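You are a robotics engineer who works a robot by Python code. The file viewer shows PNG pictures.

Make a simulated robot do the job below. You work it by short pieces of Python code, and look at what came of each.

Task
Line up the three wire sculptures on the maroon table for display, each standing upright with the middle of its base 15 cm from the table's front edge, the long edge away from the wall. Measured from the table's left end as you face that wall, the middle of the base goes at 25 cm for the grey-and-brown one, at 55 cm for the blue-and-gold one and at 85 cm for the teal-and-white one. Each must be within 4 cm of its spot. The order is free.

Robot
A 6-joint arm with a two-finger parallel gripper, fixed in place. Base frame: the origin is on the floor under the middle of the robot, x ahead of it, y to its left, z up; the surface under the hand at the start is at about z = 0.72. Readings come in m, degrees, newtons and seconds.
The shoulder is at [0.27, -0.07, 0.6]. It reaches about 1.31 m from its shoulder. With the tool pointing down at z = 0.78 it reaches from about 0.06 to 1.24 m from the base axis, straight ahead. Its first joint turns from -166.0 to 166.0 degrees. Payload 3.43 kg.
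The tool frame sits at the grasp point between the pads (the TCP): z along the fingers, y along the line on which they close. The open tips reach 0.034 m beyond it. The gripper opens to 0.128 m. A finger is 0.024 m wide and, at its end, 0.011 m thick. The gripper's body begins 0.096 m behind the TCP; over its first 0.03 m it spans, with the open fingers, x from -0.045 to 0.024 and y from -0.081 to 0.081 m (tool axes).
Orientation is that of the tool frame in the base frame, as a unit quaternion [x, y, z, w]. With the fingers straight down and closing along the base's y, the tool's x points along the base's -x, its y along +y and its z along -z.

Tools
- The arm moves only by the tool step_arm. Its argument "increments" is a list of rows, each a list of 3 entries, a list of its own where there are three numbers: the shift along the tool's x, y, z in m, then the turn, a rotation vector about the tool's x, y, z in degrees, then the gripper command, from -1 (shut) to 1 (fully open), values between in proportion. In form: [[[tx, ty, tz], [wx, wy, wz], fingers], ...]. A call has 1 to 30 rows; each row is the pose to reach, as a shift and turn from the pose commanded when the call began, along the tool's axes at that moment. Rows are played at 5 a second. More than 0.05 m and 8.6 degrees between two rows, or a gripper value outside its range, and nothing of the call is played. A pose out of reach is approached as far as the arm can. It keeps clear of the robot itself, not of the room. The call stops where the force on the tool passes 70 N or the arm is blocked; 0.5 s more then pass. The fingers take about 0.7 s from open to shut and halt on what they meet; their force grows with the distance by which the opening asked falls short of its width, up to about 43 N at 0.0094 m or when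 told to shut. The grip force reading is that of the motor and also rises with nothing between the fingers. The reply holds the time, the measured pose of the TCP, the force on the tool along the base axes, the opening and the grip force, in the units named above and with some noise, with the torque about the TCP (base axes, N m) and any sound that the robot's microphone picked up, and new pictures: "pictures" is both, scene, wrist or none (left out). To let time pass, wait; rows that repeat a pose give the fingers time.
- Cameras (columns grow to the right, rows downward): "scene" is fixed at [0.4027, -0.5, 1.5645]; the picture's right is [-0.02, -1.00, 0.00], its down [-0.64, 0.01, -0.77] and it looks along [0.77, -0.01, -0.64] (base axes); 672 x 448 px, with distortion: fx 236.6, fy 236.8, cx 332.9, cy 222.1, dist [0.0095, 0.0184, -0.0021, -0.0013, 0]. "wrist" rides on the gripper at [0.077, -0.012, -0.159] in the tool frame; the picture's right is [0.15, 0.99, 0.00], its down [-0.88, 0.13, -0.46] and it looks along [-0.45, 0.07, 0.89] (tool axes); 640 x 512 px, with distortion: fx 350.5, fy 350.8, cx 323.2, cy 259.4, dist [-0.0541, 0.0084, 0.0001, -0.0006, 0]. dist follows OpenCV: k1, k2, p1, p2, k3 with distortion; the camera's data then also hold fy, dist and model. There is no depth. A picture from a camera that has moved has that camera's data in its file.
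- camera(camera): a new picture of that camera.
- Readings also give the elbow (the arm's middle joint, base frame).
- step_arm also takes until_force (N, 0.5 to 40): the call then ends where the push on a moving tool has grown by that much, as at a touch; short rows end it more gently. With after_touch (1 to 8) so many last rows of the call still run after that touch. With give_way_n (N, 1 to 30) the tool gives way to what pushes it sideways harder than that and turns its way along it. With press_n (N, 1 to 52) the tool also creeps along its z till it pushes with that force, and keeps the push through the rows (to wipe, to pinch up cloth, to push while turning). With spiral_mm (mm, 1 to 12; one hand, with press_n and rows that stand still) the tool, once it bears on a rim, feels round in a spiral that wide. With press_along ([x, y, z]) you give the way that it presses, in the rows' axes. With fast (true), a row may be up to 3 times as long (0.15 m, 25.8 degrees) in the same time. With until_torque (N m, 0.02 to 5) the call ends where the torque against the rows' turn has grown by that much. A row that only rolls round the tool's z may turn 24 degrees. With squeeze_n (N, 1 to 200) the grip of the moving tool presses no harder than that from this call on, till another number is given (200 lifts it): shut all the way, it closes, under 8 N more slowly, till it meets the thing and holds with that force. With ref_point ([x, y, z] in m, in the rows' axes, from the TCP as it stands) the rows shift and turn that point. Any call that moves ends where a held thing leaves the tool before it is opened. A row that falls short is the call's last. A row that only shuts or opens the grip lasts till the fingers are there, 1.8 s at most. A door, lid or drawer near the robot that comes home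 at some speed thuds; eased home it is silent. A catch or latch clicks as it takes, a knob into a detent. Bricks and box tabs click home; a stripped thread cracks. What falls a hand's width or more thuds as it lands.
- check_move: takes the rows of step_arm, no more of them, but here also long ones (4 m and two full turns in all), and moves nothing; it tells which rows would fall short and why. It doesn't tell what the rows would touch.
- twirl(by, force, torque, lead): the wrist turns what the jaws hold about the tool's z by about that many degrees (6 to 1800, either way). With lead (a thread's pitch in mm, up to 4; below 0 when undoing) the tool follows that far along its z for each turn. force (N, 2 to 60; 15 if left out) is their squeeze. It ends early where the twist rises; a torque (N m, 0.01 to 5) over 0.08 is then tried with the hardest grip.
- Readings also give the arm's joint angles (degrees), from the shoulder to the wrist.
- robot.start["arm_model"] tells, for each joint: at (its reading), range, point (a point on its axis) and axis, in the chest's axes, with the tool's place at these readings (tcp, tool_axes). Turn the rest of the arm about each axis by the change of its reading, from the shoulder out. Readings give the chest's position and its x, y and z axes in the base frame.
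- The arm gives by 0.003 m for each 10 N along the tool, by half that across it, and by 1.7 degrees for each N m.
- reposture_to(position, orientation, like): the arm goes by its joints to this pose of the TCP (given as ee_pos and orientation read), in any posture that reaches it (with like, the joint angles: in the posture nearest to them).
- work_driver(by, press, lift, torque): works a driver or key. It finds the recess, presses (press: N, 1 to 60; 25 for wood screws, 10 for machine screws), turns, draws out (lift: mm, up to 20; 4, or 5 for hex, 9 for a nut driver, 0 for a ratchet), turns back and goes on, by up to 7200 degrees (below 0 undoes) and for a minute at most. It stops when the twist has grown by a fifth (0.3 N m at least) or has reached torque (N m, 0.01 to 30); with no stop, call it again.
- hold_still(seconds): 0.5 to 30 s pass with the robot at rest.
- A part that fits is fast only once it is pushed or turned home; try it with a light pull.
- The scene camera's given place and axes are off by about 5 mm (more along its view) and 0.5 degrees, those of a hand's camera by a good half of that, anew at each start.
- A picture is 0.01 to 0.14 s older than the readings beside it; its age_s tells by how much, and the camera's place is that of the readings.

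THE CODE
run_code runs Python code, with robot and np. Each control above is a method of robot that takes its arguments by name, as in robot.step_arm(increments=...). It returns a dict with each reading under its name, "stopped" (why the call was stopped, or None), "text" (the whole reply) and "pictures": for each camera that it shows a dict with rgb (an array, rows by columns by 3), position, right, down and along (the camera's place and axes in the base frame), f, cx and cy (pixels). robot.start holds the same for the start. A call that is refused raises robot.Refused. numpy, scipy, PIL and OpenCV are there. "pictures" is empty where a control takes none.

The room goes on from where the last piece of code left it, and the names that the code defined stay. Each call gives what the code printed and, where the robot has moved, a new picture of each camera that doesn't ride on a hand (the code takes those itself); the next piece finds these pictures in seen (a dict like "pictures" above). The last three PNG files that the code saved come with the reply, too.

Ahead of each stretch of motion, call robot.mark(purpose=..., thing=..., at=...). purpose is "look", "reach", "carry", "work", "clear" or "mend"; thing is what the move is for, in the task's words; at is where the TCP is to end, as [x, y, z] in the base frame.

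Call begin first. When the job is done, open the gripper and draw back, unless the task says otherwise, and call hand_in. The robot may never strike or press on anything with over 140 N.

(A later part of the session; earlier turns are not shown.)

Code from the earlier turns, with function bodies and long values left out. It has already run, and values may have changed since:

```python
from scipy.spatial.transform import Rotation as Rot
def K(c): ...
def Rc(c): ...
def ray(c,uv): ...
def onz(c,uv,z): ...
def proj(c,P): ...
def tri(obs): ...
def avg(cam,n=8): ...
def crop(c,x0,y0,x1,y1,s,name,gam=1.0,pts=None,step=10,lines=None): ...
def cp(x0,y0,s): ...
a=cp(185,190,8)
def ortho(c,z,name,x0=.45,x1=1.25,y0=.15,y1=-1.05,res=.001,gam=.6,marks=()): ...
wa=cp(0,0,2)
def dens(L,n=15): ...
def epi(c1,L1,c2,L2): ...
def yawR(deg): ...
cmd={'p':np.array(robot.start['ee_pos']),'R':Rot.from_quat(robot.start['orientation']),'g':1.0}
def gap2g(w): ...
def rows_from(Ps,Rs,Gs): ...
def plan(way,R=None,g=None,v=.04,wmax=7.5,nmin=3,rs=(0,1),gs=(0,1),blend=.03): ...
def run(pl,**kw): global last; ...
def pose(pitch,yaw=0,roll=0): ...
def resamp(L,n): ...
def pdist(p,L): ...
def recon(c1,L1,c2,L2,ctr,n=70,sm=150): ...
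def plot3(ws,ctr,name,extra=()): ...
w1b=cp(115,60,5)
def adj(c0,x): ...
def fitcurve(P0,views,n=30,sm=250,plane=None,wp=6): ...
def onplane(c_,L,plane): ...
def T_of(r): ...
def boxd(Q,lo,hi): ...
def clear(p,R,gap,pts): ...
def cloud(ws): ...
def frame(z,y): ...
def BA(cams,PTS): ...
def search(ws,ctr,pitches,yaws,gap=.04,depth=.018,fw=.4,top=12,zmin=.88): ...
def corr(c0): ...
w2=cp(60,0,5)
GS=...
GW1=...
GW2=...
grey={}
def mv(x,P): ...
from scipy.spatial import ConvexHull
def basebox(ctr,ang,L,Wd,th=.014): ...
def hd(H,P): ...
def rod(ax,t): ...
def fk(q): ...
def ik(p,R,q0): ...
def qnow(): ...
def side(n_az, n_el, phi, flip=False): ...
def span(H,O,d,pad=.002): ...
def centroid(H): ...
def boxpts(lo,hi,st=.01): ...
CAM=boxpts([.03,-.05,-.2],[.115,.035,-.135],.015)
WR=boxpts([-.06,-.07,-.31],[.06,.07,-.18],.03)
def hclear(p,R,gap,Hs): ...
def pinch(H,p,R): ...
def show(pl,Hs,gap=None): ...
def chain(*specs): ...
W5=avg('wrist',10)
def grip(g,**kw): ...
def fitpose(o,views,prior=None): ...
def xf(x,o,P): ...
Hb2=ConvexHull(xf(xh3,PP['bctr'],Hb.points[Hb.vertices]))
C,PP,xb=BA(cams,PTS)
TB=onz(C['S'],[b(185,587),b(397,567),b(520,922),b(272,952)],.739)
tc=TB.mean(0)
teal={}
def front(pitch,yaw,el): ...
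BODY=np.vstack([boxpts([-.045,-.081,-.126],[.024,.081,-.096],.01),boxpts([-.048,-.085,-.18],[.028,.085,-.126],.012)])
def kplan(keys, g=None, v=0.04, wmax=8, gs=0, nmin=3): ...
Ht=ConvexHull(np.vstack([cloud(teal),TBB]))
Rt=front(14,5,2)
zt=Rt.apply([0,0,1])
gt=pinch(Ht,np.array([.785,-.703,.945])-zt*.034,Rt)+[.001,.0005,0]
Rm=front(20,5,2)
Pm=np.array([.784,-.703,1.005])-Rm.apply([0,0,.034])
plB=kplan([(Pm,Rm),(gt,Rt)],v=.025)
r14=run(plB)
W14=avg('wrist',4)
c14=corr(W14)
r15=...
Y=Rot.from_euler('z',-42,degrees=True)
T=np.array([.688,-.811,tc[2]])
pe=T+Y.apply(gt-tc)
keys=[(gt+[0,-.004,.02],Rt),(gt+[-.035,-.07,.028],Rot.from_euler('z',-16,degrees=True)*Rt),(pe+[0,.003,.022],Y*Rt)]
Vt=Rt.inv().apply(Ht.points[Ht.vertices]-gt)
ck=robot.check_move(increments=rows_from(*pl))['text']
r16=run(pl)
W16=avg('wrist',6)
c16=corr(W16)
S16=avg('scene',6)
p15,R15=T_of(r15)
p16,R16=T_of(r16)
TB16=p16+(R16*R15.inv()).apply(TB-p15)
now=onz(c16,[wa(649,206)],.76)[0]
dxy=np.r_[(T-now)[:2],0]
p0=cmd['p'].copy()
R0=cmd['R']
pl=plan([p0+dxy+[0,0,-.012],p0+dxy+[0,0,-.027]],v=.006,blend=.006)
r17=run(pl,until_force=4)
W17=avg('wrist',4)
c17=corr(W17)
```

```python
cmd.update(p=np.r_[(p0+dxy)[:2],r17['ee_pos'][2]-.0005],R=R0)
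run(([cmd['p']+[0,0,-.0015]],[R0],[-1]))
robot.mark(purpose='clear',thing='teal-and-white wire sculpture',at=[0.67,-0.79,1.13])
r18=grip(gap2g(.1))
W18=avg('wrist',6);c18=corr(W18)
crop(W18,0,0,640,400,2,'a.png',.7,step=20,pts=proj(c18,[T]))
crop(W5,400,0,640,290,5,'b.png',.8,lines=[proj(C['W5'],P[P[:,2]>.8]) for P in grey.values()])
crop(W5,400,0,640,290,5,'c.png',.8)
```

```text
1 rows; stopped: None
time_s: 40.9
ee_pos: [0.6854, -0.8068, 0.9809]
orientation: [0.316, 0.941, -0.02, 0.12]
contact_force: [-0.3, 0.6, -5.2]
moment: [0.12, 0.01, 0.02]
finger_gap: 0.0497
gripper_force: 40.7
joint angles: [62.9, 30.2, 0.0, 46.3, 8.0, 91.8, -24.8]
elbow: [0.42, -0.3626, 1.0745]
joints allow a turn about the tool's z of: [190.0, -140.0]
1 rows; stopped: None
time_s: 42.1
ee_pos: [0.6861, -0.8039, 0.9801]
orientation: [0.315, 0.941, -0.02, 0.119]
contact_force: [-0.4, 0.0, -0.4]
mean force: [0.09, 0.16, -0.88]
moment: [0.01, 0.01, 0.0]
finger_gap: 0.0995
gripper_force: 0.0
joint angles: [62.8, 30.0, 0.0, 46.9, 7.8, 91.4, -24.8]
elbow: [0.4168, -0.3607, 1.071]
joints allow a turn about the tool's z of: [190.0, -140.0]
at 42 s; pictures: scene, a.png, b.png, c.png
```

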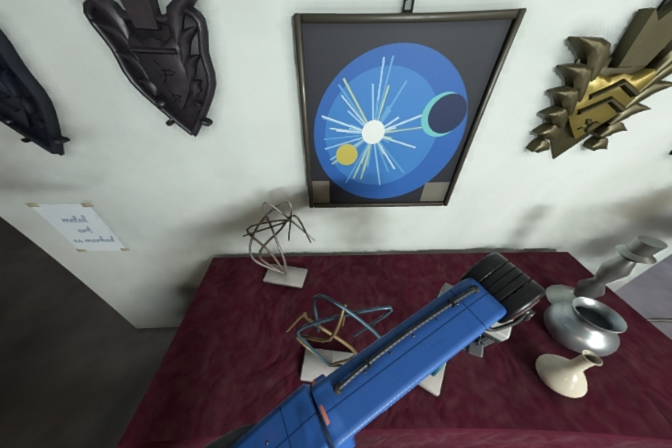

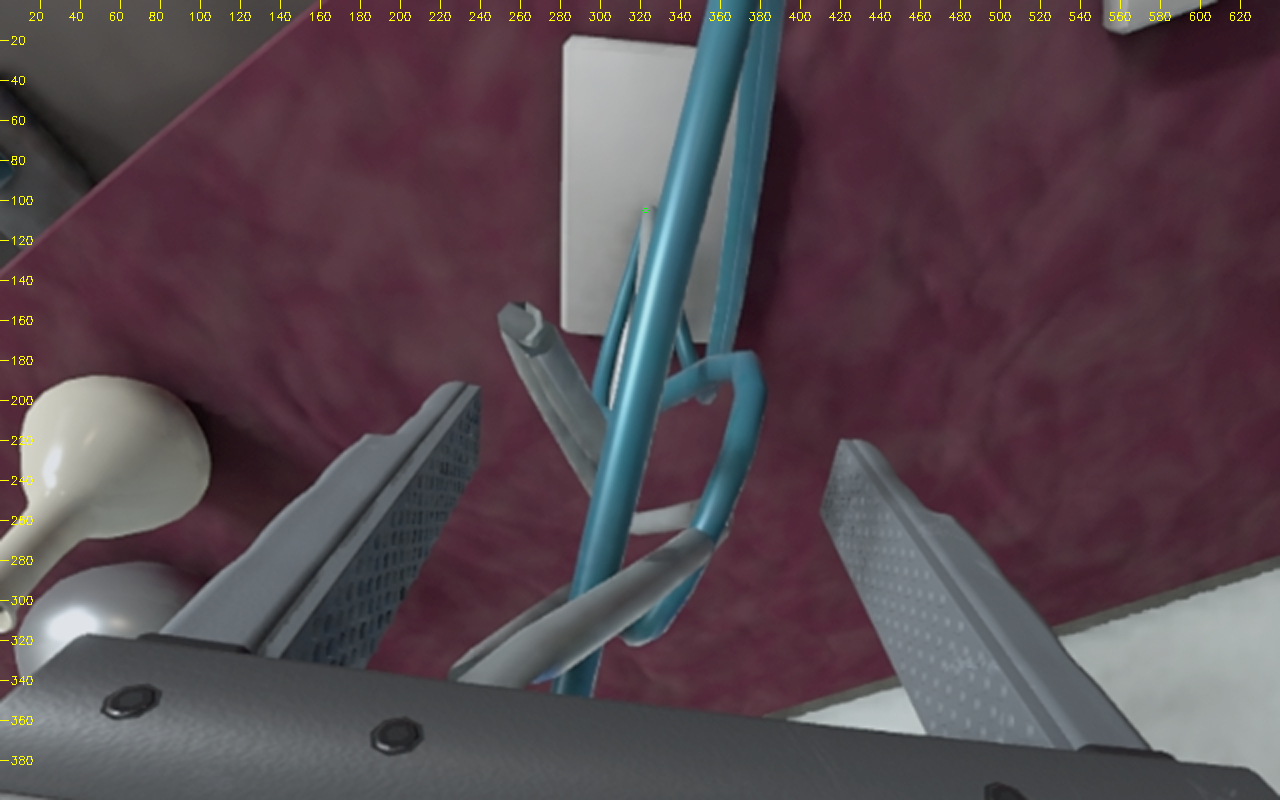

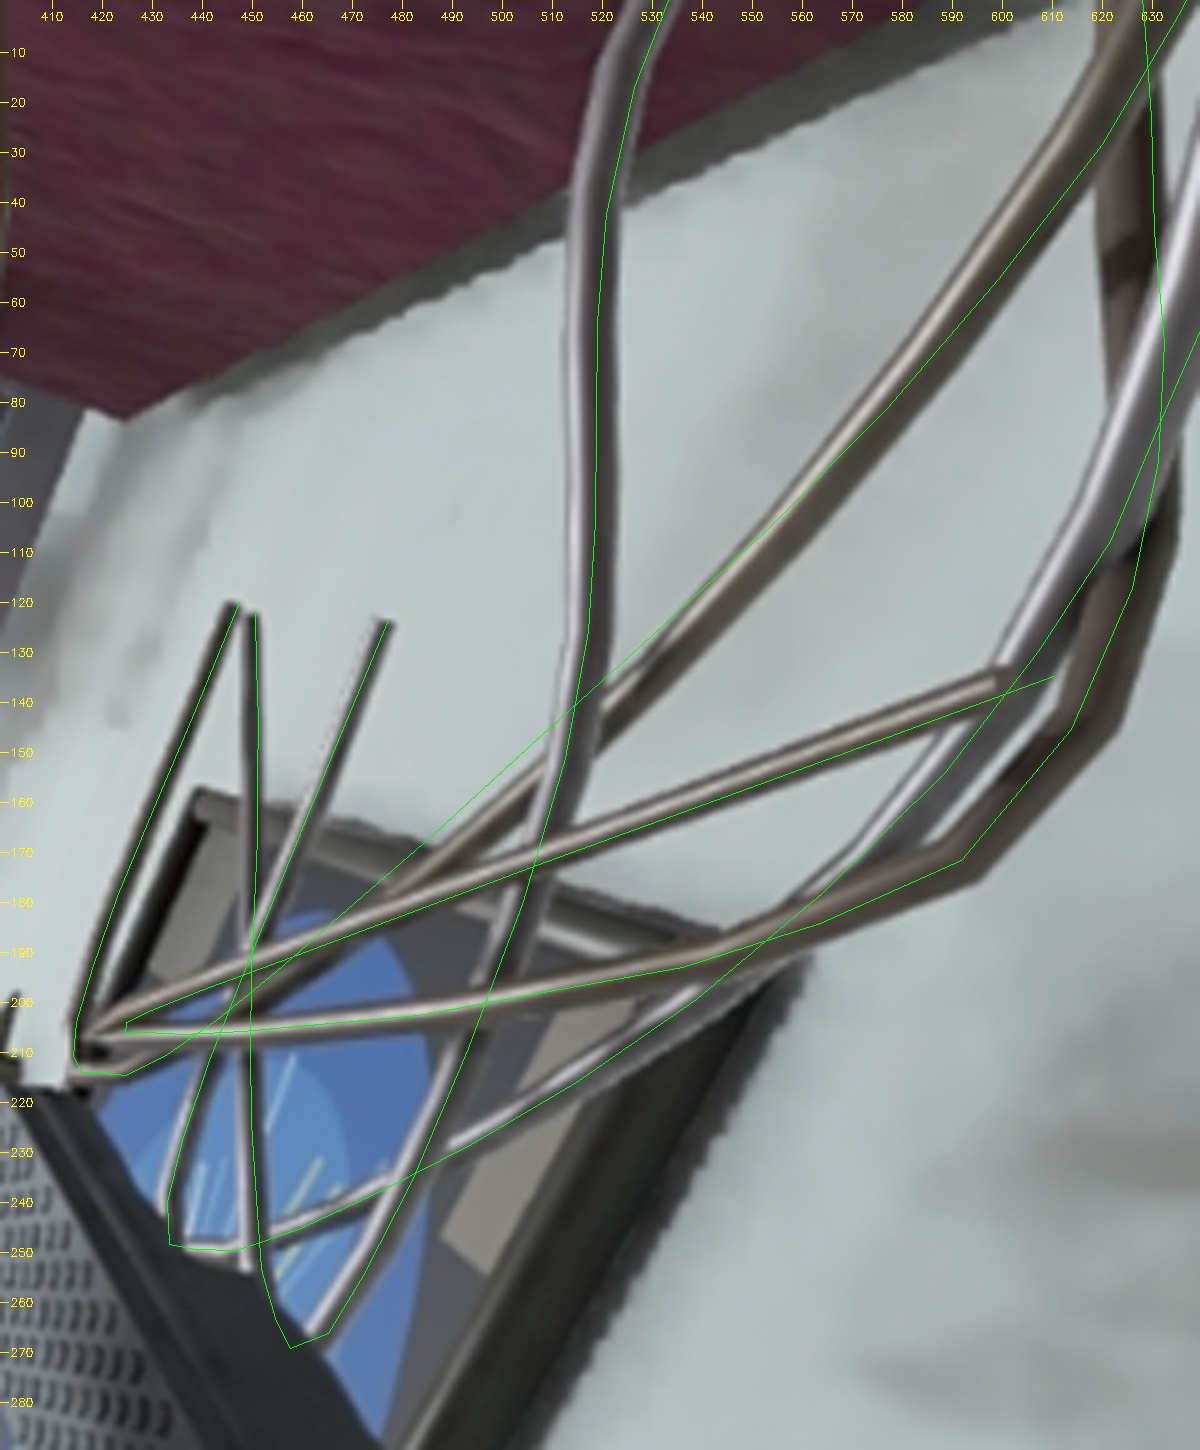

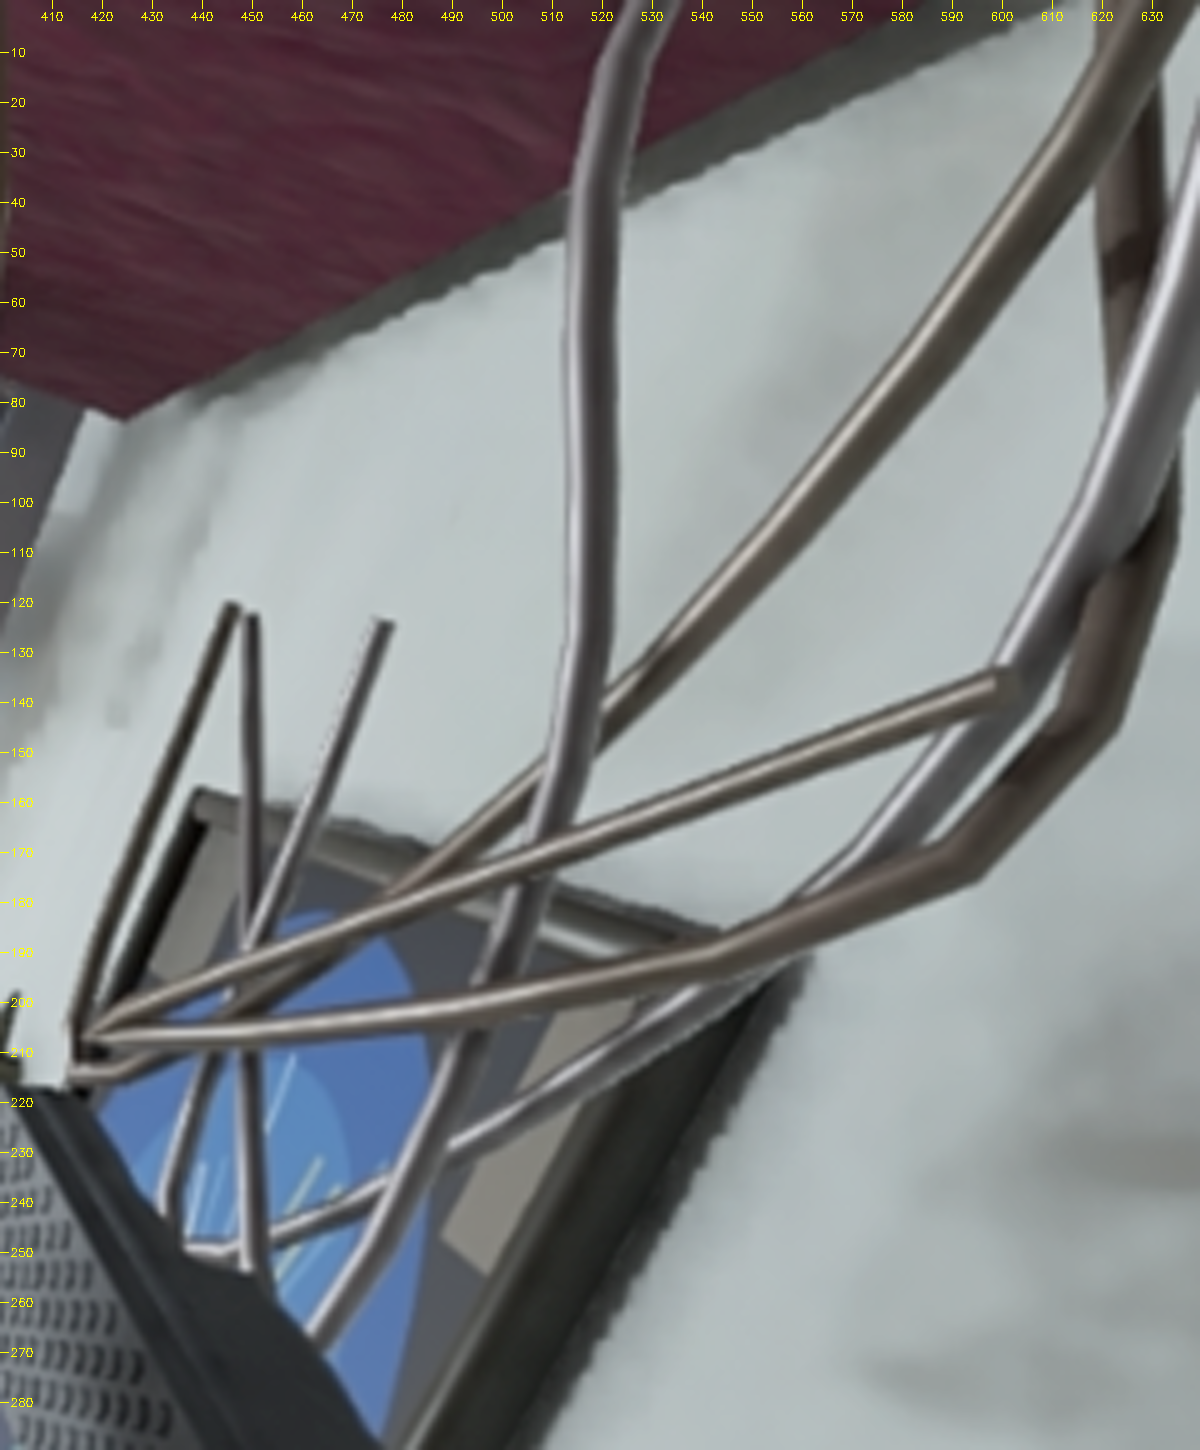

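```python
w5=cp(400,0,5)
GW5={'Y1':[(652,5),(622,75),(598,200),(590,350),(593,500),(588,650),(560,790),(515,930),(460,1080),(385,1235),(320,1335)]+[(252,1260),(247,1100),(250,850),(250,615)],
'Y2':[(1190,260),(1150,400),(1100,520),(1030,660),(960,750),(870,860),(680,1005),(460,1145),(280,1230),(200,1250),(170,1205),(205,1085),(290,870),(385,620)],
'N1':[(1150,10),(1060,165),(900,380),(750,565),(610,725),(400,890),(250,995),(115,1075),(75,1072),(80,1010),(115,900),(232,605)],
'N2':[(1130,180),(1135,280),(1150,520),(1090,720),(960,860),(720,962),(430,1012),(200,1035),(85,1040),(130,1010),(400,900),(700,792),(1005,685)]}
plg=(PP['gctr'],np.array([.985,-.17,0]))
for n in GS:
    sl=[a(*p) for p in GS[n]]
    v=[(C['S'],sl,1),(C['W1'],[w1b(*p) for p in GW1[n]],0),(C['W2'],[w2(*p) for p in GW2[n]],0)]
    L=[w5(*p) for p in GW5[n]];v+=[(C['W5'],L[:11],0),(C['W5'],L[11:],0)] if n=='Y1' else [(C['W5'],L,0)]
    grey[n]=fitcurve(grey[n],v,plane=plg,sm=120,n=36)
GBB=basebox(PP['gctr']-[0,0,.003],-9,.168,.082)
Hg=ConvexHull(np.vstack([cloud(grey),GBB]));Hgw=ConvexHull(cloud(grey));H2=ConvexHull(GBB)
print(centroid(Hg),(centroid(Hgw)*Hgw.volume+centroid(H2)*H2.volume)/(Hgw.volume+H2.volume),(Hg.points.min(0)+Hg.points.max(0))/2)
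ys=np.arange(-.25,-.381,-.015);print('     ',ys)
for z in np.arange(1.04,.89,-.015):
    lo,hi=span(Hgw,np.c_[np.zeros(len(ys)),ys,np.full(len(ys),z)],np.array([1.,0,0]))
    print('%.3f'%z,' '.join('   ...  ' if np.isnan(l) else '%4d+%2d '%(l*1000,(h-l)*1000) for l,h in zip(lo,hi)))
plot3(grey,PP['gctr'][:2],'a.png')
ALL=np.vstack([BODY,CAM,WR])
for az in(-12,-16,-20):
  for phi in(20,30,40,50,60,70):
    R=side(az,0,phi);p=np.array([1.045,-.315,.975])-R.apply([0,0,.034]);p=pinch(Hgw,p,R)
    q,e_=ik(p,R,[5,30,50,-phi,100,80]);q2,e2=ik(p-R.apply([0,0,.11]),R,q)
    print('   ',az,phi,hclear(p,R,.1,[Hg]),'maxx %.3f %.3f'%((p+R.apply(BODY))[:,0].max(),(p+R.apply(WR))[:,0].max()),q.round(0),q2.round(0),round(e2,3))
```

```text
[np.float64(0.17), np.float64(0.32), np.float64(0.54), np.float64(0.15), np.float64(0.31)]
[np.float64(0.2), np.float64(0.32), np.float64(0.37), np.float64(0.4)]
[np.float64(0.19), np.float64(0.23), np.float64(0.4), np.float64(0.18)]
[np.float64(0.28), np.float64(0.26), np.float64(0.83), np.float64(0.63)]
[ 1.043 -0.315  0.877] [ 1.044 -0.306  0.922] [ 1.04  -0.314  0.917]
      [-0.25  -0.265 -0.28  -0.295 -0.31  -0.325 -0.34  -0.355 -0.37 ]
1.040 1052+17  1045+27  1039+36  1032+41  1027+43  1021+44  1016+45  1014+42  1012+40 
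1.025 1048+26  1041+36  1034+42  1028+45  1022+47  1019+46  1016+45  1014+42  1012+39 
1.010 1043+36  1036+43  1029+47  1025+48  1021+48  1019+47  1016+45  1014+42  1012+39 
0.995 1038+44  1032+47  1028+48  1024+49  1021+48  1018+47  1016+45  1013+42  1012+39 
0.980 1035+46  1031+48  1026+49  1023+49  1021+49  1018+47  1016+45  1013+42  1012+39 
0.965 1034+47  1029+49  1026+50  1023+49  1020+49  1018+47  1015+45  1013+42  1012+39 
0.950 1033+48  1028+49  1025+49  1023+49  1020+48  1018+46  1015+44  1013+41  1012+38 
0.935 1031+49  1028+49  1025+49  1023+49  1020+47  1018+45  1015+43  1013+40  1012+37 
0.920 1030+49  1027+49  1025+49  1022+48  1020+46  1017+44  1015+42  1013+39  1013+35 
0.905 1030+49  1027+49  1025+49  1022+48  1020+46  1017+43  1015+41  1013+38  1013+33 
0.890 1030+49  1027+49  1025+48  1022+47  1019+45  1017+42  1015+40  1014+36  1014+31 
width 0.0491 mid -0.0004 | -y pad x -0.004 0.012 z 0.006 0.034 | +y pad x -0.012 0.012 z -0.05 0.034 [ 1.047 -0.304  1.007]
    -12 20 [ 0.02  -0.     0.054  0.075] maxx 1.148 1.149 [ 11.  34.  38. -21. 107.  85.] [  8.  46.   3. -24. 129.  79.] 0.043
width 0.0491 mid -0.0004 | -y pad x -0.004 0.012 z 0.006 0.034 | +y pad x -0.012 0.012 z -0.044 0.034 [ 1.048 -0.298  1.004]
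    -12 30 [0.02  0.003 0.064 0.079] maxx 1.155 1.160 [  8.  33.  42. -31. 105.  86.] [  4.  45.   8. -36. 125.  77.] 0.032
width 0.0491 mid -0.0005 | -y pad x -0.008 0.012 z 0.006 0.034 | +y pad x -0.012 0.012 z -0.038 0.034 [ 1.049 -0.294  1.001]
    -12 40 [0.02  0.013 0.069 0.089] maxx 1.161 1.169 [  5.  32.  47. -41. 103.  89.] [ -0.  43.  17. -46. 120.  78.] 0.006
width 0.0491 mid -0.0006 | -y pad x -0.008 0.012 z 0.004 0.034 | +y pad x -0.012 0.012 z -0.036 0.034 [ 1.05  -0.289  0.997]
    -12 50 [0.02  0.025 0.069 0.105] maxx 1.165 1.176 [  2.  32.  52. -50. 101.  92.] [ -3.  40.  30. -54. 115.  83.] 0.0
width 0.0491 mid -0.0007 | -y pad x -0.008 0.012 z 0.0 0.034 | +y pad x -0.012 0.012 z -0.04 0.034 [ 1.05  -0.286  0.992]
    -12 60 [0.02  0.026 0.06  0.104] maxx 1.169 1.181 [  0.  32.  57. -60. 101.  95.] [ -6.  37.  41. -62. 111.  89.] 0.0
width 0.0492 mid -0.0008 | -y pad x -0.008 0.012 z -0.004 0.034 | +y pad x -0.012 0.012 z -0.044 0.034 [ 1.051 -0.284  0.987]
    -12 70 [0.019 0.018 0.046 0.091] maxx 1.171 1.184 [ -1.  32.  62. -69. 101.  99.] [ -8.  36.  50. -70. 110.  94.] 0.0
width 0.0492 mid -0.0014 | -y pad x 0.008 0.012 z 0.002 0.034 | +y pad x -0.012 0.012 z -0.05 0.034 [ 1.047 -0.303  1.007]
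    -16 20 [ 0.018 -0.001  0.053  0.075] maxx 1.153 1.159 [ 11.  35.  36. -21. 110.  88.] [  8.  47.   1. -25. 131.  82.] 0.048
width 0.0494 mid -0.0015 | -y pad x 0.004 0.012 z -0.002 0.034 | +y pad x -0.012 0.012 z -0.034 0.034 [ 1.048 -0.298  1.004]
    -16 30 [0.018 0.002 0.063 0.079] maxx 1.161 1.173 [  8.  35.  39. -31. 108.  89.] [  4.  47.   5. -37. 128.  80.] 0.041
width 0.0496 mid -0.0017 | -y pad x 0.004 0.012 z -0.004 0.03 | +y pad x -0.012 0.012 z -0.016 0.034 [ 1.049 -0.294  1.001]
    -16 40 [0.018 0.013 0.069 0.089] maxx 1.169 1.184 [  5.  34.  44. -41. 106.  91.] [ -0.  53.  -4. -52. 130.  71.] 0.02
width 0.0499 mid -0.0019 | -y pad x 0.004 0.012 z -0.006 0.026 | +y pad x -0.012 0.012 z -0.004 0.034 [ 1.05  -0.289  0.997]
    -16 50 [0.018 0.024 0.069 0.106] maxx 1.175 1.194 [  2.  34.  49. -50. 105.  93.] [ -3.  47.  14. -59. 122.  77.] 0.0
width 0.0502 mid -0.0020 | -y pad x 0.004 0.012 z -0.01 0.02 | +y pad x -0.012 0.012 z 0.002 0.034 [ 1.051 -0.286  0.992]
    -16 60 [0.018 0.026 0.059 0.107] maxx 1.180 1.201 [  1.  34.  54. -60. 105.  96.] [ -6.  42.  33. -64. 116.  87.] 0.0
width 0.0506 mid -0.0022 | -y pad x 0.004 0.012 z -0.016 0.016 | +y pad x -0.012 0.012 z 0.008 0.034 [ 1.052 -0.284  0.987]
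    -16 70 [0.018 0.018 0.046 0.09 ] maxx 1.183 1.205 [ -1.  34.  59. -69. 105.  98.] [ -7.  40.  43. -71. 114.  92.] 0.0
width 0.0509 mid -0.0020 | -y pad x 0.008 0.012 z -0.006 0.034 | +y pad x -0.012 0.0 z -0.012 0.034 [ 1.047 -0.303  1.007]
    -20 20 [ 0.017 -0.002  0.054  0.076] maxx 1.157 1.168 [ 11.  37.  33. -21. 112.  91.] [  8.  49.  -1. -25. 134.  85.] 0.053
width 0.0514 mid -0.0022 | -y pad x 0.008 0.012 z -0.008 0.028 | +y pad x -0.012 0.0 z 0.004 0.034 [ 1.049 -0.298  1.004]
    -20 30 [0.016 0.002 0.065 0.08 ] maxx 1.168 1.185 [  8.  37.  36. -32. 111.  92.] [  4.  49.   2. -37. 131.  82.] 0.049
width 0.0518 mid -0.0025 | -y pad x 0.008 0.012 z -0.012 0.022 | +y pad x -0.012 0.004 z 0.012 0.034 [ 1.05  -0.294  1.001]
    -20 40 [0.017 0.013 0.069 0.09 ] maxx 1.177 1.200 [  5.  36.  40. -41. 110.  93.] [  0.  49.   6. -49. 129.  80.] 0.04
width 0.0525 mid -0.0028 | -y pad x 0.008 0.012 z -0.016 0.016 | +y pad x -0.012 0.004 z 0.018 0.034 [ 1.051 -0.29   0.997]
    -20 50 [0.016 0.024 0.068 0.107] maxx 1.184 1.211 [  3.  36.  45. -51. 109.  94.] [ -3.  46.  17. -57. 124.  83.] 0.02
width 0.0530 mid -0.0031 | -y pad x 0.008 0.012 z -0.024 0.01 | +y pad x -0.012 0.008 z 0.022 0.034 [ 1.052 -0.286  0.992]
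    -20 60 [0.016 0.026 0.06  0.104] maxx 1.190 1.220 [  1.  36.  50. -60. 109.  96.] [ -5.  48.  20. -67. 122.  81.] 0.0
width 0.0537 mid -0.0036 | -y pad x 0.008 0.012 z -0.034 0.006 | +y pad x -0.012 0.008 z 0.024 0.034 [ 1.053 -0.284  0.987]
    -20 70 [0.016 0.018 0.048 0.093] maxx 1.194 1.225 [ -1.  36.  55. -68. 109.  98.] [ -7.  45.  35. -73. 118.  89.] 0.0
at 42 s; pictures: a.png
```

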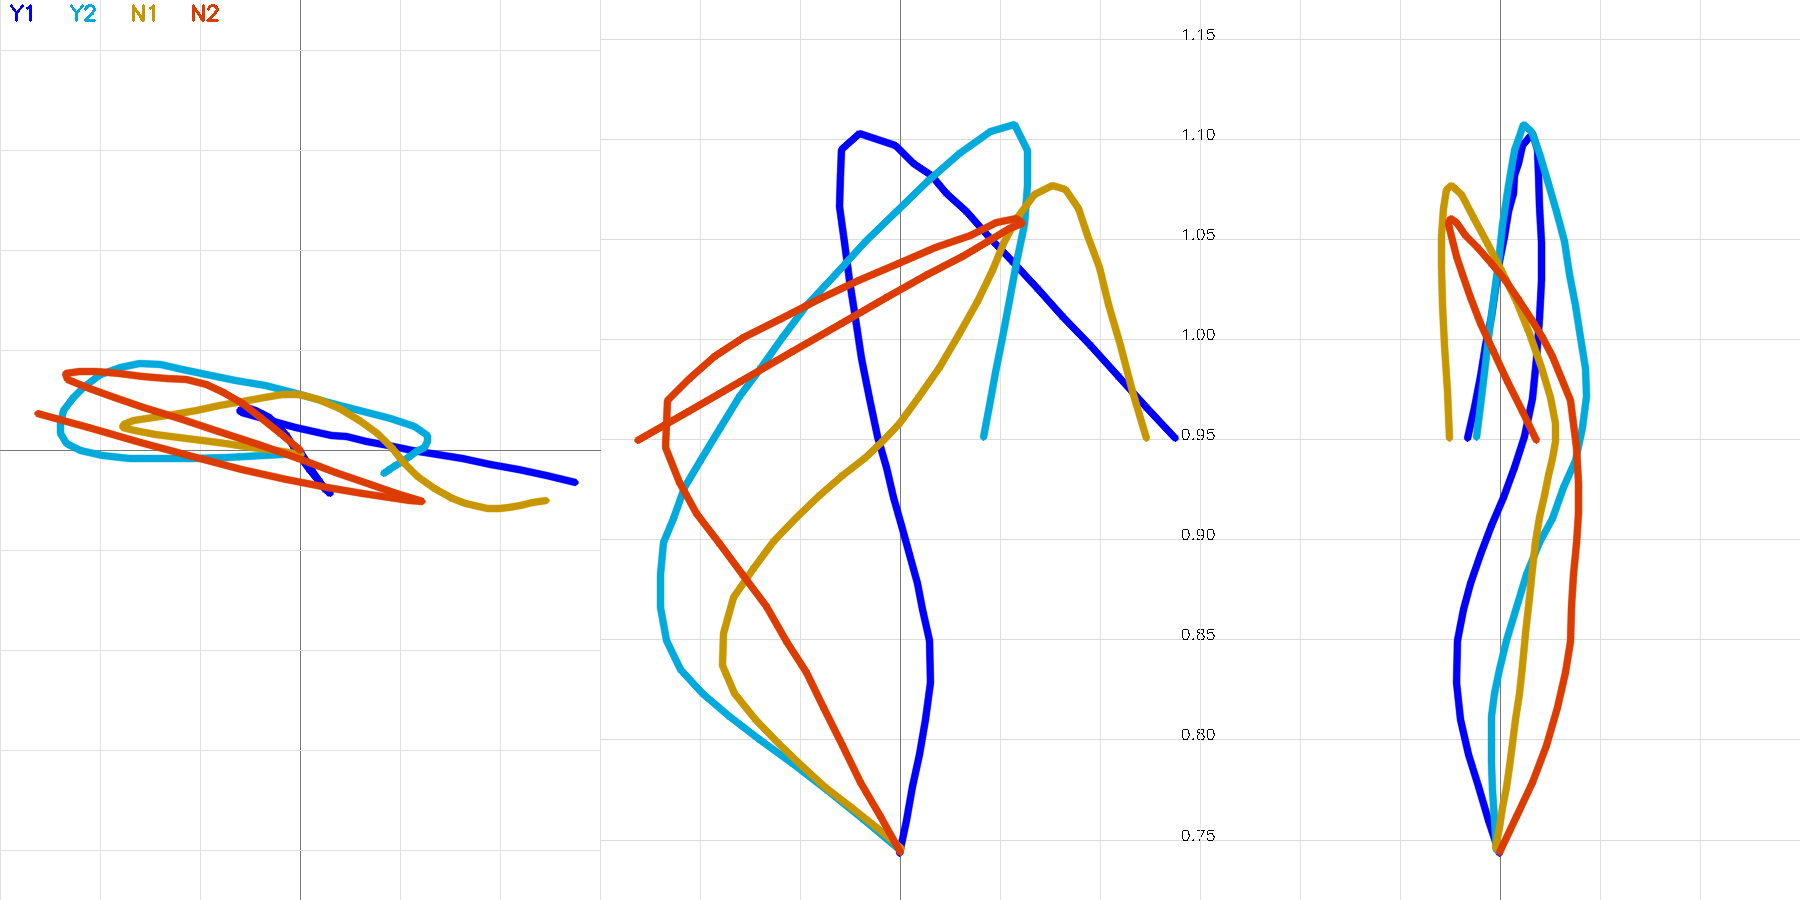

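```python
p18,R18=T_of(r18);cmd.update(p=p18+[.001,-.0005,-.0005])
tnow=onz(c18,[wa(648,207)],.739)[0];print(tnow)
Yt=Rot.from_euler('z',-39.5,degrees=True)
Ht2=ConvexHull(tnow+Yt.apply(Ht.points[Ht.vertices]-tc))
crop(W18,0,0,640,400,2,'a.png',.7,step=20,lines=[proj(c18,tnow+Yt.apply(P[P[:,2]<1.03]-tc)) for P in list(teal.values())+[np.vstack([TB,TB[:1]])]])
Rg=side(-8,0,60);zg=Rg.apply([0,0,1]);gg=pinch(Hgw,np.array([1.043,-.328,.98])-zg*.034,Rg)
pg=gg+[.017,.125,.025]
Rr=front(34,-35,2);Pr=np.array([.676,-.806,1.09])-Rr.apply([0,0,.034])
Rr0=front(21,-36,2);Pr0=np.array([.687,-.812,1.01])-Rr0.apply([0,0,.034])
keys=[(Pr0,Rr0),(Pr,Rr),(np.array([.70,-.70,1.165]),pose(41,-42)),(np.array([.86,-.42,1.165]),pose(50,-62)),(np.array([.985,-.20,1.10]),pose(58,-84)),(pg,Rg)]
pl=kplan(keys,v=.045)
q=qnow()
for p,R,g in zip(*pl):
    q,e_=ik(p,R,q);J=fk(q)[2];fa=np.vstack([np.linspace(J[3],J[4],10),np.linspace(J[1],J[2],10)])
    print(p,q.round(0),hclear(p,R,.1,[Hb2,Ht2,Hg]),'arm %.2f'%min(hd(H,fa).min() for H in[Hb2,Ht2,Hg]),'wr',J[4],'maxx %.3f'%(p+R.apply(ALL))[:,0].max())
print(len(pl[0]));print(robot.check_move(increments=rows_from(*pl)[:30])['text'])
print([hclear(gg+(pg-gg)*t,Rg,.1,[Hg]) for t in(0,.3,.6,.8)])
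```

```text
[ 0.687 -0.809  0.739]
width 0.0528 mid 0.0018 | -y pad x -0.012 0.012 z 0.012 0.034 | +y pad x -0.004 0.012 z -0.046 -0.034 [ 1.049 -0.299  0.997]
[ 0.686 -0.805  0.985] [ 63.  30.  47.   8.  91. -25.] [0.007 0.011 0.046 0.083] arm 0.16 wr [ 0.631 -0.774  1.228] maxx 0.748
[ 0.684 -0.805  1.001] [ 63.  30.  45.   9.  91. -25.] [0.01  0.024 0.056 0.09 ] arm 0.17 wr [ 0.623 -0.771  1.242] maxx 0.743
[ 0.679 -0.806  1.027] [ 64.  29.  44.  10.  91. -26.] [0.014 0.044 0.078 0.101] arm 0.19 wr [ 0.608 -0.764  1.264] maxx 0.734
[ 0.671 -0.805  1.065] [ 65.  27.  43.  14.  89. -27.] [0.021 0.075 0.108 0.119] arm 0.21 wr [ 0.581 -0.75   1.293] maxx 0.717
[ 0.662 -0.8    1.104] [ 67.  24.  45.  18.  84. -29.] [0.025 0.092 0.141 0.162] arm 0.25 wr [ 0.55  -0.73   1.318] maxx 0.696
[ 0.662 -0.789  1.129] [ 67.  22.  47.  20.  81. -29.] [0.032 0.106 0.161 0.182] arm 0.26 wr [ 0.539 -0.71   1.333] maxx 0.691
[ 0.674 -0.759  1.149] [ 65.  18.  51.  18.  77. -26.] [0.05  0.106 0.17  0.183] arm 0.29 wr [ 0.548 -0.667  1.347] maxx 0.703
[ 0.691 -0.72   1.163] [ 61.  14.  56.  14.  72. -21.] [0.036 0.096 0.158 0.172] arm 0.28 wr [ 0.567 -0.616  1.355] maxx 0.722
[ 0.707 -0.686  1.165] [ 58.  10.  62.  11.  68. -15.] [0.038 0.081 0.141 0.156] arm 0.26 wr [ 0.585 -0.572  1.353] maxx 0.740
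[ 0.723 -0.654  1.165] [ 54.   7.  66.   6.  65. -10.] [0.042 0.063 0.12  0.137] arm 0.24 wr [ 0.603 -0.532  1.349] maxx 0.758
[ 0.741 -0.622  1.165] [50.  5. 69.  2. 62. -3.] [0.028 0.045 0.098 0.118] arm 0.22 wr [ 0.624 -0.492  1.345] maxx 0.778
[ 0.759 -0.589  1.165] [46.  3. 71. -4. 60.  4.] [0.028 0.05  0.086 0.122] arm 0.20 wr [ 0.645 -0.452  1.342] maxx 0.798
[ 0.779 -0.556  1.165] [ 41.   2.  73. -10.  60.  12.] [0.028 0.057 0.095 0.134] arm 0.21 wr [ 0.668 -0.413  1.339] maxx 0.820
[ 0.798 -0.524  1.165] [ 36.   1.  74. -16.  60.  21.] [0.032 0.066 0.107 0.145] arm 0.23 wr [ 0.691 -0.374  1.336] maxx 0.841
[ 0.818 -0.491  1.165] [ 31.   1.  75. -22.  61.  29.] [0.036 0.078 0.124 0.161] arm 0.25 wr [ 0.716 -0.336  1.333] maxx 0.863
[ 0.838 -0.459  1.165] [ 26.   1.  75. -28.  63.  37.] [0.06  0.104 0.153 0.18 ] arm 0.28 wr [ 0.74  -0.297  1.33 ] maxx 0.885
[ 0.856 -0.426  1.165] [ 21.   2.  75. -33.  65.  44.] [0.089 0.137 0.186 0.214] arm 0.31 wr [ 0.765 -0.258  1.327] maxx 0.906
[ 0.874 -0.393  1.164] [ 16.   3.  74. -38.  69.  51.] [0.091 0.171 0.22  0.244] arm 0.34 wr [ 0.789 -0.218  1.322] maxx 0.927
[ 0.891 -0.356  1.159] [ 11.   4.  74. -43.  72.  58.] [0.081 0.161 0.221 0.232] arm 0.33 wr [ 0.813 -0.174  1.313] maxx 0.947
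[ 0.908 -0.319  1.152] [  6.   6.  74. -48.  76.  65.] [0.071 0.15  0.212 0.223] arm 0.32 wr [ 0.838 -0.129  1.301] maxx 0.966
[ 0.924 -0.282  1.142] [  2.   8.  73. -52.  81.  71.] [0.062 0.142 0.207 0.214] arm 0.32 wr [ 0.864 -0.086  1.287] maxx 0.986
[ 0.942 -0.249  1.13 ] [ -2.  10.  71. -55.  85.  77.] [0.051 0.149 0.2   0.226] arm 0.31 wr [ 0.892 -0.047  1.27 ] maxx 1.007
[ 0.96  -0.222  1.117] [ -5.  13.  69. -57.  89.  81.] [0.045 0.156 0.19  0.234] arm 0.31 wr [ 0.922 -0.015  1.253] maxx 1.030
[ 0.981 -0.203  1.103] [ -6.  17.  66. -58.  93.  84.] [0.037 0.159 0.192 0.237] arm 0.31 wr [0.956 0.008 1.236] maxx 1.056
[ 1.004 -0.19   1.085] [ -7.  21.  62. -59.  97.  87.] [0.033 0.157 0.19  0.237] arm 0.30 wr [0.994 0.023 1.217] maxx 1.085
[ 1.03  -0.181  1.06 ] [ -8.  26.  58. -60. 101.  90.] [0.026 0.153 0.185 0.233] arm 0.29 wr [1.036 0.035 1.189] maxx 1.120
[ 1.05  -0.176  1.039] [ -8.  30.  54. -60. 104.  92.] [0.027 0.143 0.175 0.223] arm 0.28 wr [1.069 0.04  1.166] maxx 1.150
[ 1.062 -0.174  1.026] [ -8.  33.  52. -60. 106.  93.] [0.034 0.137 0.169 0.216] arm 0.27 wr [1.089 0.041 1.152] maxx 1.169
[ 1.066 -0.174  1.022] [ -8.  33.  51. -60. 106.  93.] [0.036 0.135 0.168 0.213] arm 0.27 wr [1.096 0.041 1.148] maxx 1.177
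29
every row is in reach
[array([0.017, 0.019, 0.051, 0.099]), array([0.022, 0.054, 0.086, 0.134]), array([0.021, 0.088, 0.121, 0.169]), array([0.025, 0.111, 0.144, 0.19 ])]
at 42 s; pictures: scene, a.png
```

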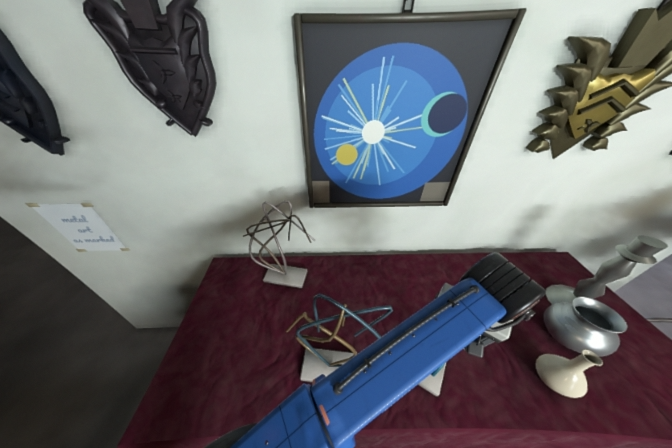

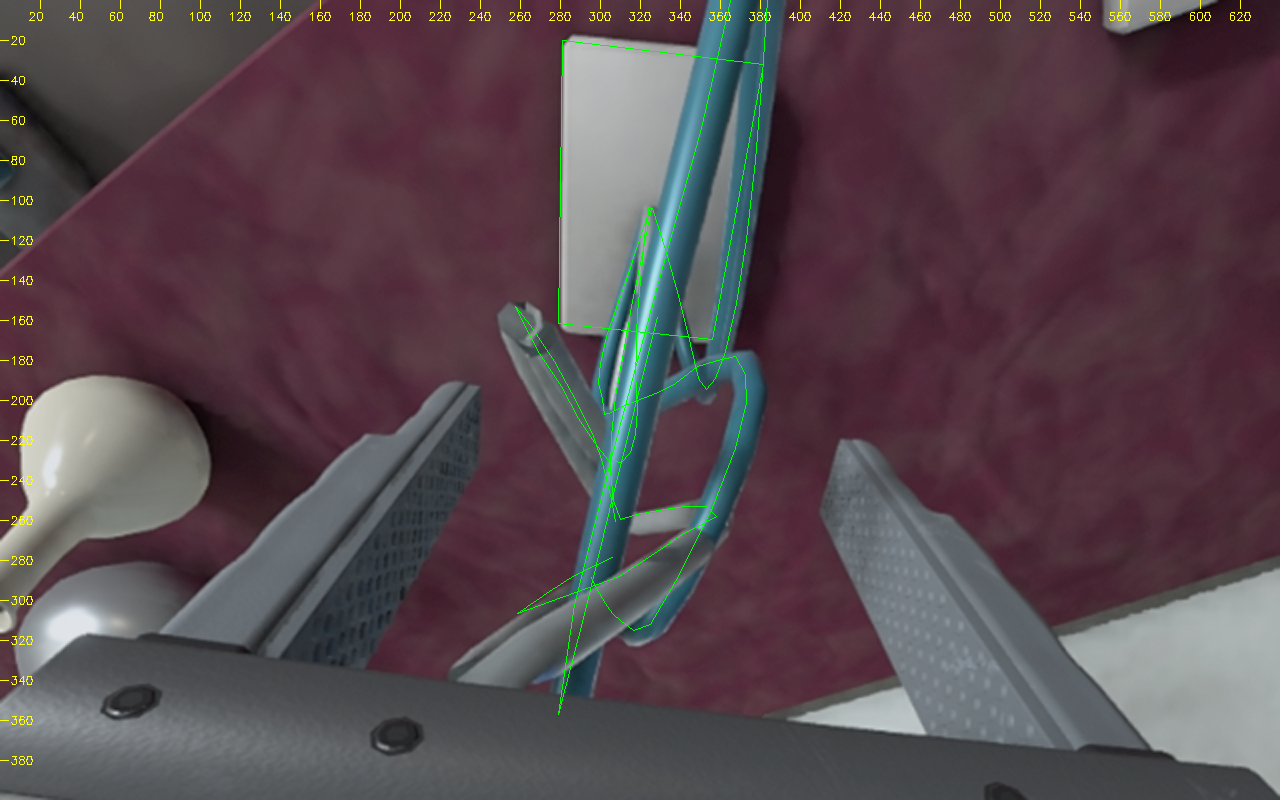

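```python
Pr2=np.array([.662,-.785,1.135]);Rr2=front(37,-36,1)
pl1=kplan([(Pr0,Rr0),(Pr,Rr),(Pr2,Rr2)],v=.036)
c1=np.min([hclear(p,R,.1,[Hb2,Ht2]) for p,R,g in zip(*pl1)],1);ck=robot.check_move(increments=rows_from(*pl1))['text'];print(c1,ck)
assert c1.min()>.005 and ck.startswith('every')
robot.mark(purpose='clear',thing='teal-and-white wire sculpture',at=Pr2.tolist())
run(pl1)
pg=np.array([1.06,-.174,1.025]);Rpg=side(-2,0,60)
pl2=kplan([(np.array([.705,-.69,1.172]),pose(42,-43)),(np.array([.86,-.42,1.175]),pose(50,-62)),(np.array([.98,-.195,1.105]),pose(58,-81)),(pg,Rpg)],v=.045)
c2=np.min([hclear(p,R,.1,[Hb2,Ht2,Hg]) for p,R,g in zip(*pl2)],1);ck=robot.check_move(increments=rows_from(*pl2))['text'];print(c2,ck,(pg+Rpg.apply(ALL))[:,0].max(),(gg+Rg.apply(ALL))[:,0].max())
assert c2.min()>.02 and ck.startswith('every')
robot.mark(purpose='reach',thing='grey-and-brown wire sculpture',at=gg.tolist())
r19=run(pl2);print('err',np.array(r19['ee_pos'])-cmd['p'],(Rot.from_quat(r19['orientation'])*cmd['R'].inv()).as_rotvec(degrees=True))
W19=avg('wrist',8);c19=corr(W19);S19=avg('scene',8)
crop(W19,0,0,640,400,2,'a.png',.7,step=20,lines=[proj(c19,P[P[:,2]>.87]) for P in grey.values()])
crop(S19,140,160,500,420,4,'b.png',.8,step=20,pts=proj(C['S'],[[.688,y,.739] for y in(-.211,-.511,-.811)]))
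```

```text
[0.007 0.009 0.013 0.018 0.022 0.025 0.031 0.035 0.038] every row is in reach
9 rows; stopped: None
time_s: 44.4
ee_pos: [0.6601, -0.7874, 1.1328]
orientation: [0.297, 0.902, -0.089, 0.3]
contact_force: [-0.2, -0.2, 0.3]
moment: [0.0, 0.03, -0.03]
finger_gap: 0.0995
gripper_force: 0.1
joint angles: [67.1, 20.8, 0.0, 47.7, 19.0, 79.9, -28.6]
elbow: [0.3656, -0.2984, 1.1189]
joints allow a turn about the tool's z of: [200.0, -140.0]
[0.041 0.048 0.038 0.037 0.041 0.042 0.029 0.032 0.033 0.036 0.052 0.08  0.102 0.09  0.081 0.071 0.061 0.055 0.047 0.042 0.032 0.028 0.033 0.035] every row is in reach 1.1508771063807166 1.159780809170654
24 rows; stopped: None
time_s: 50.1
ee_pos: [1.0585, -0.1745, 1.025]
orientation: [0.623, 0.603, -0.36, 0.344]
contact_force: [-0.7, -0.3, -0.5]
moment: [0.0, 0.0, -0.02]
finger_gap: 0.0995
gripper_force: 0.1
joint angles: [-8.0, 29.2, 0.0, 56.9, -59.9, 100.8, 91.6]
elbow: [0.5853, -0.0237, 1.0776]
joints allow a turn about the tool's z of: [80.0, -260.0]
err [-0.002 -0.001  0.   ] [ 0.274  0.308 -0.052]
at 50 s; pictures: scene, a.png, b.png
```

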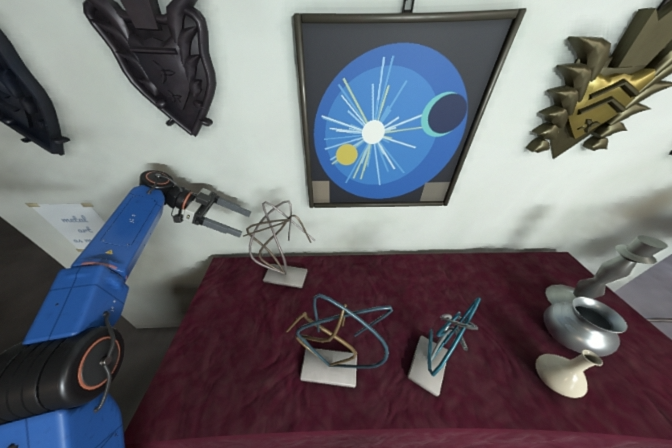

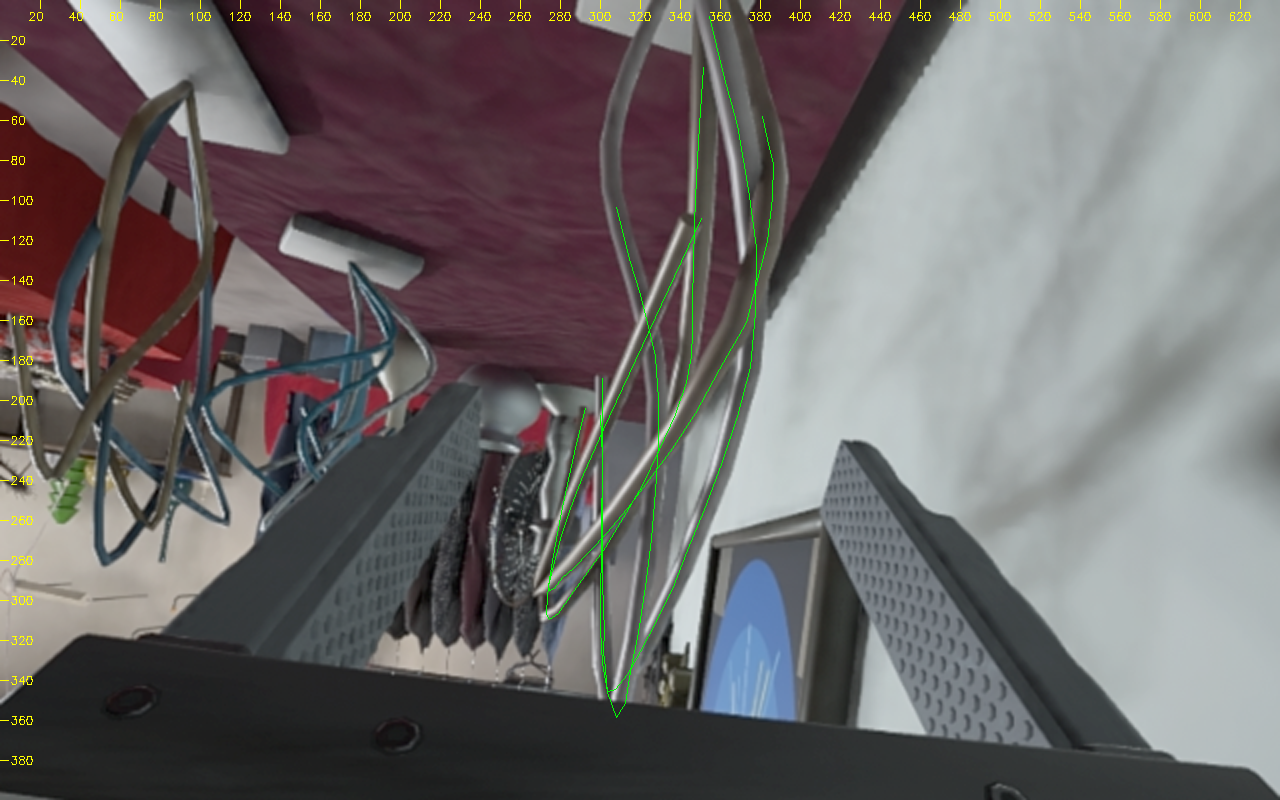

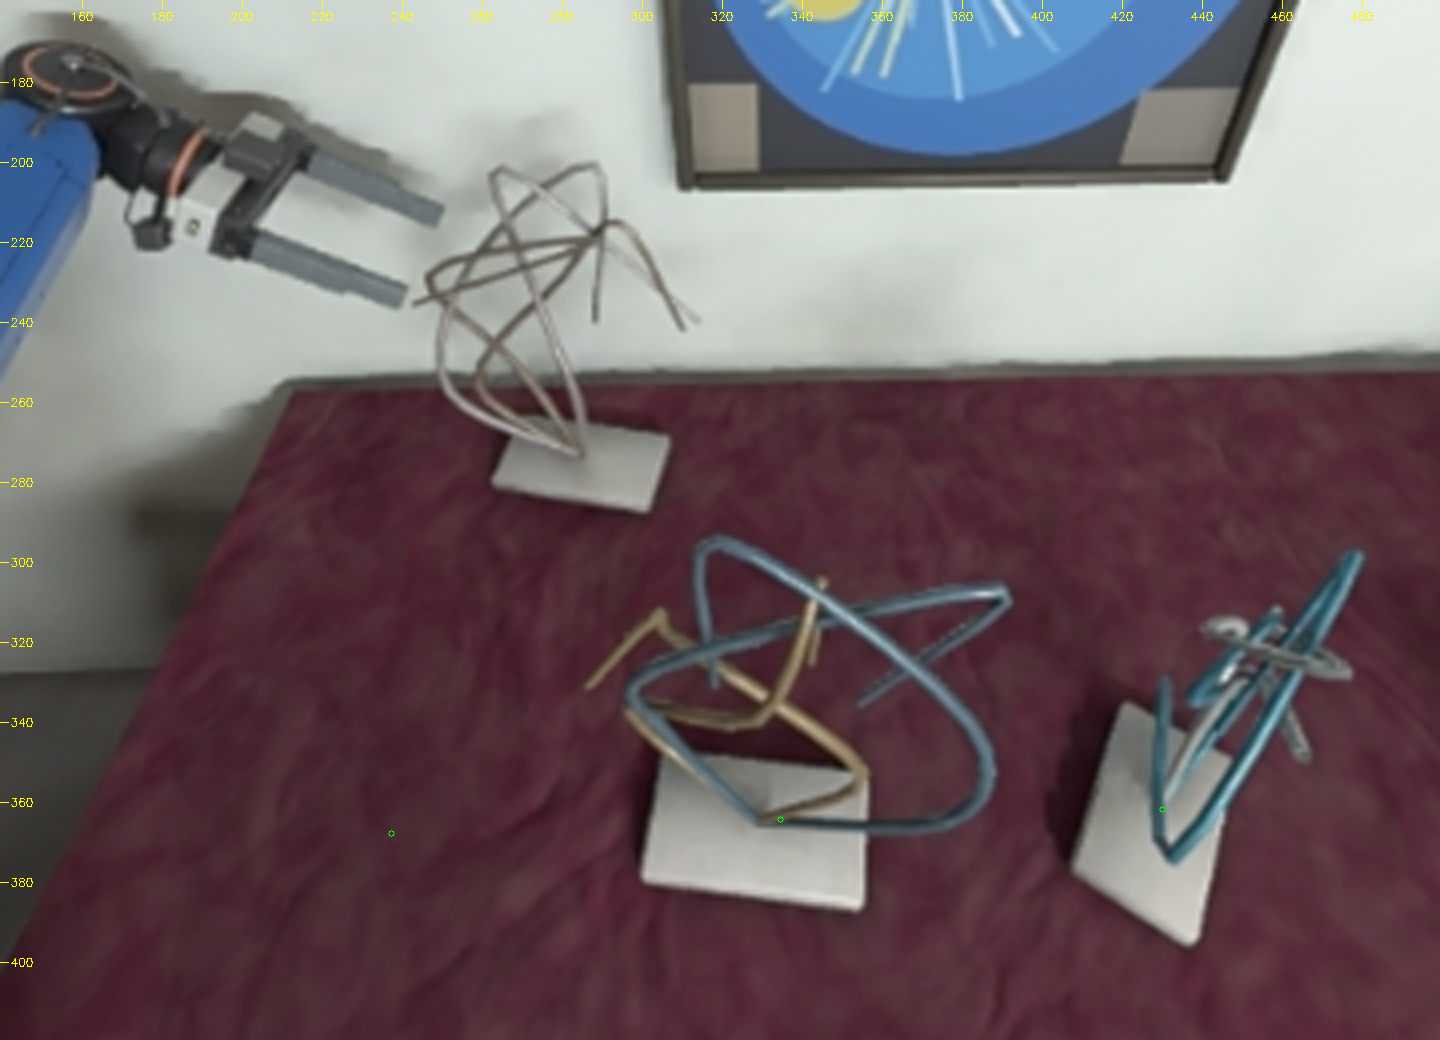

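```python
Rg=side(-9,0,60);zg=Rg.apply([0,0,1]);gg=pinch(Hgw,np.array([1.043,-.33,.98])-zg*.034,Rg)
pl=plan([gg],R=Rg,v=.03)
print(np.min([hclear(p,R,.1,[Hg]) for p,R,g in zip(*pl)],0),max((p+R.apply(ALL))[:,0].max() for p,R,g in zip(*pl)))
r20=run(pl)
W20=avg('wrist',4);c20=corr(W20)
crop(W20,0,0,640,400,2,'a.png',.7,step=20,lines=[proj(c20,P[(P[:,2]>.87)&(P[:,1]<-.22)]) for P in grey.values()])
if np.linalg.norm(r20['contact_force'])<2.5:
    r21=grip(-1)
    W21=avg('wrist',4);S21=avg('scene',6)
    crop(W21,0,0,640,400,2,'b.png',.7,step=20)
    crop(S21,185,180,325,300,8,'c.png',.8,lines=[proj(C['S'],P) for P in grey.values()])
```

```text
width 0.0515 mid 0.0008 | -y pad x -0.012 0.012 z 0.004 0.034 | +y pad x -0.012 0.012 z -0.048 -0.032 [ 1.048 -0.301  0.997]
[0.018 0.017 0.049 0.096] 1.1642606789945882
7 rows; stopped: None
time_s: 52.7
ee_pos: [1.0462, -0.3013, 0.9979]
orientation: [0.657, 0.565, -0.381, 0.323]
contact_force: [-0.5, 0.8, 0.7]
moment: [-0.01, 0.0, 0.01]
finger_gap: 0.0995
gripper_force: 0.0
joint angles: [1.1, 29.7, 0.0, 59.5, -59.8, 97.2, 93.0]
elbow: [0.5916, -0.0765, 1.074]
joints allow a turn about the tool's z of: [70.0, -260.0]
1 rows; stopped: None
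time_s: 54.3
ee_pos: [1.0467, -0.2999, 0.9981]
orientation: [0.657, 0.564, -0.386, 0.318]
contact_force: [0.4, 1.3, 0.9]
mean force: [-0.32, 0.45, 0.72]
moment: [-0.04, 0.58, -0.04]
finger_gap: 0.0491
gripper_force: 42.8
joint angles: [1.2, 30.0, 0.0, 59.0, -59.7, 98.0, 92.4]
elbow: [0.5955, -0.077, 1.0727]
joints allow a turn about the tool's z of: [70.0, -260.0]
at 54 s; pictures: scene, a.png, b.png, c.png
```

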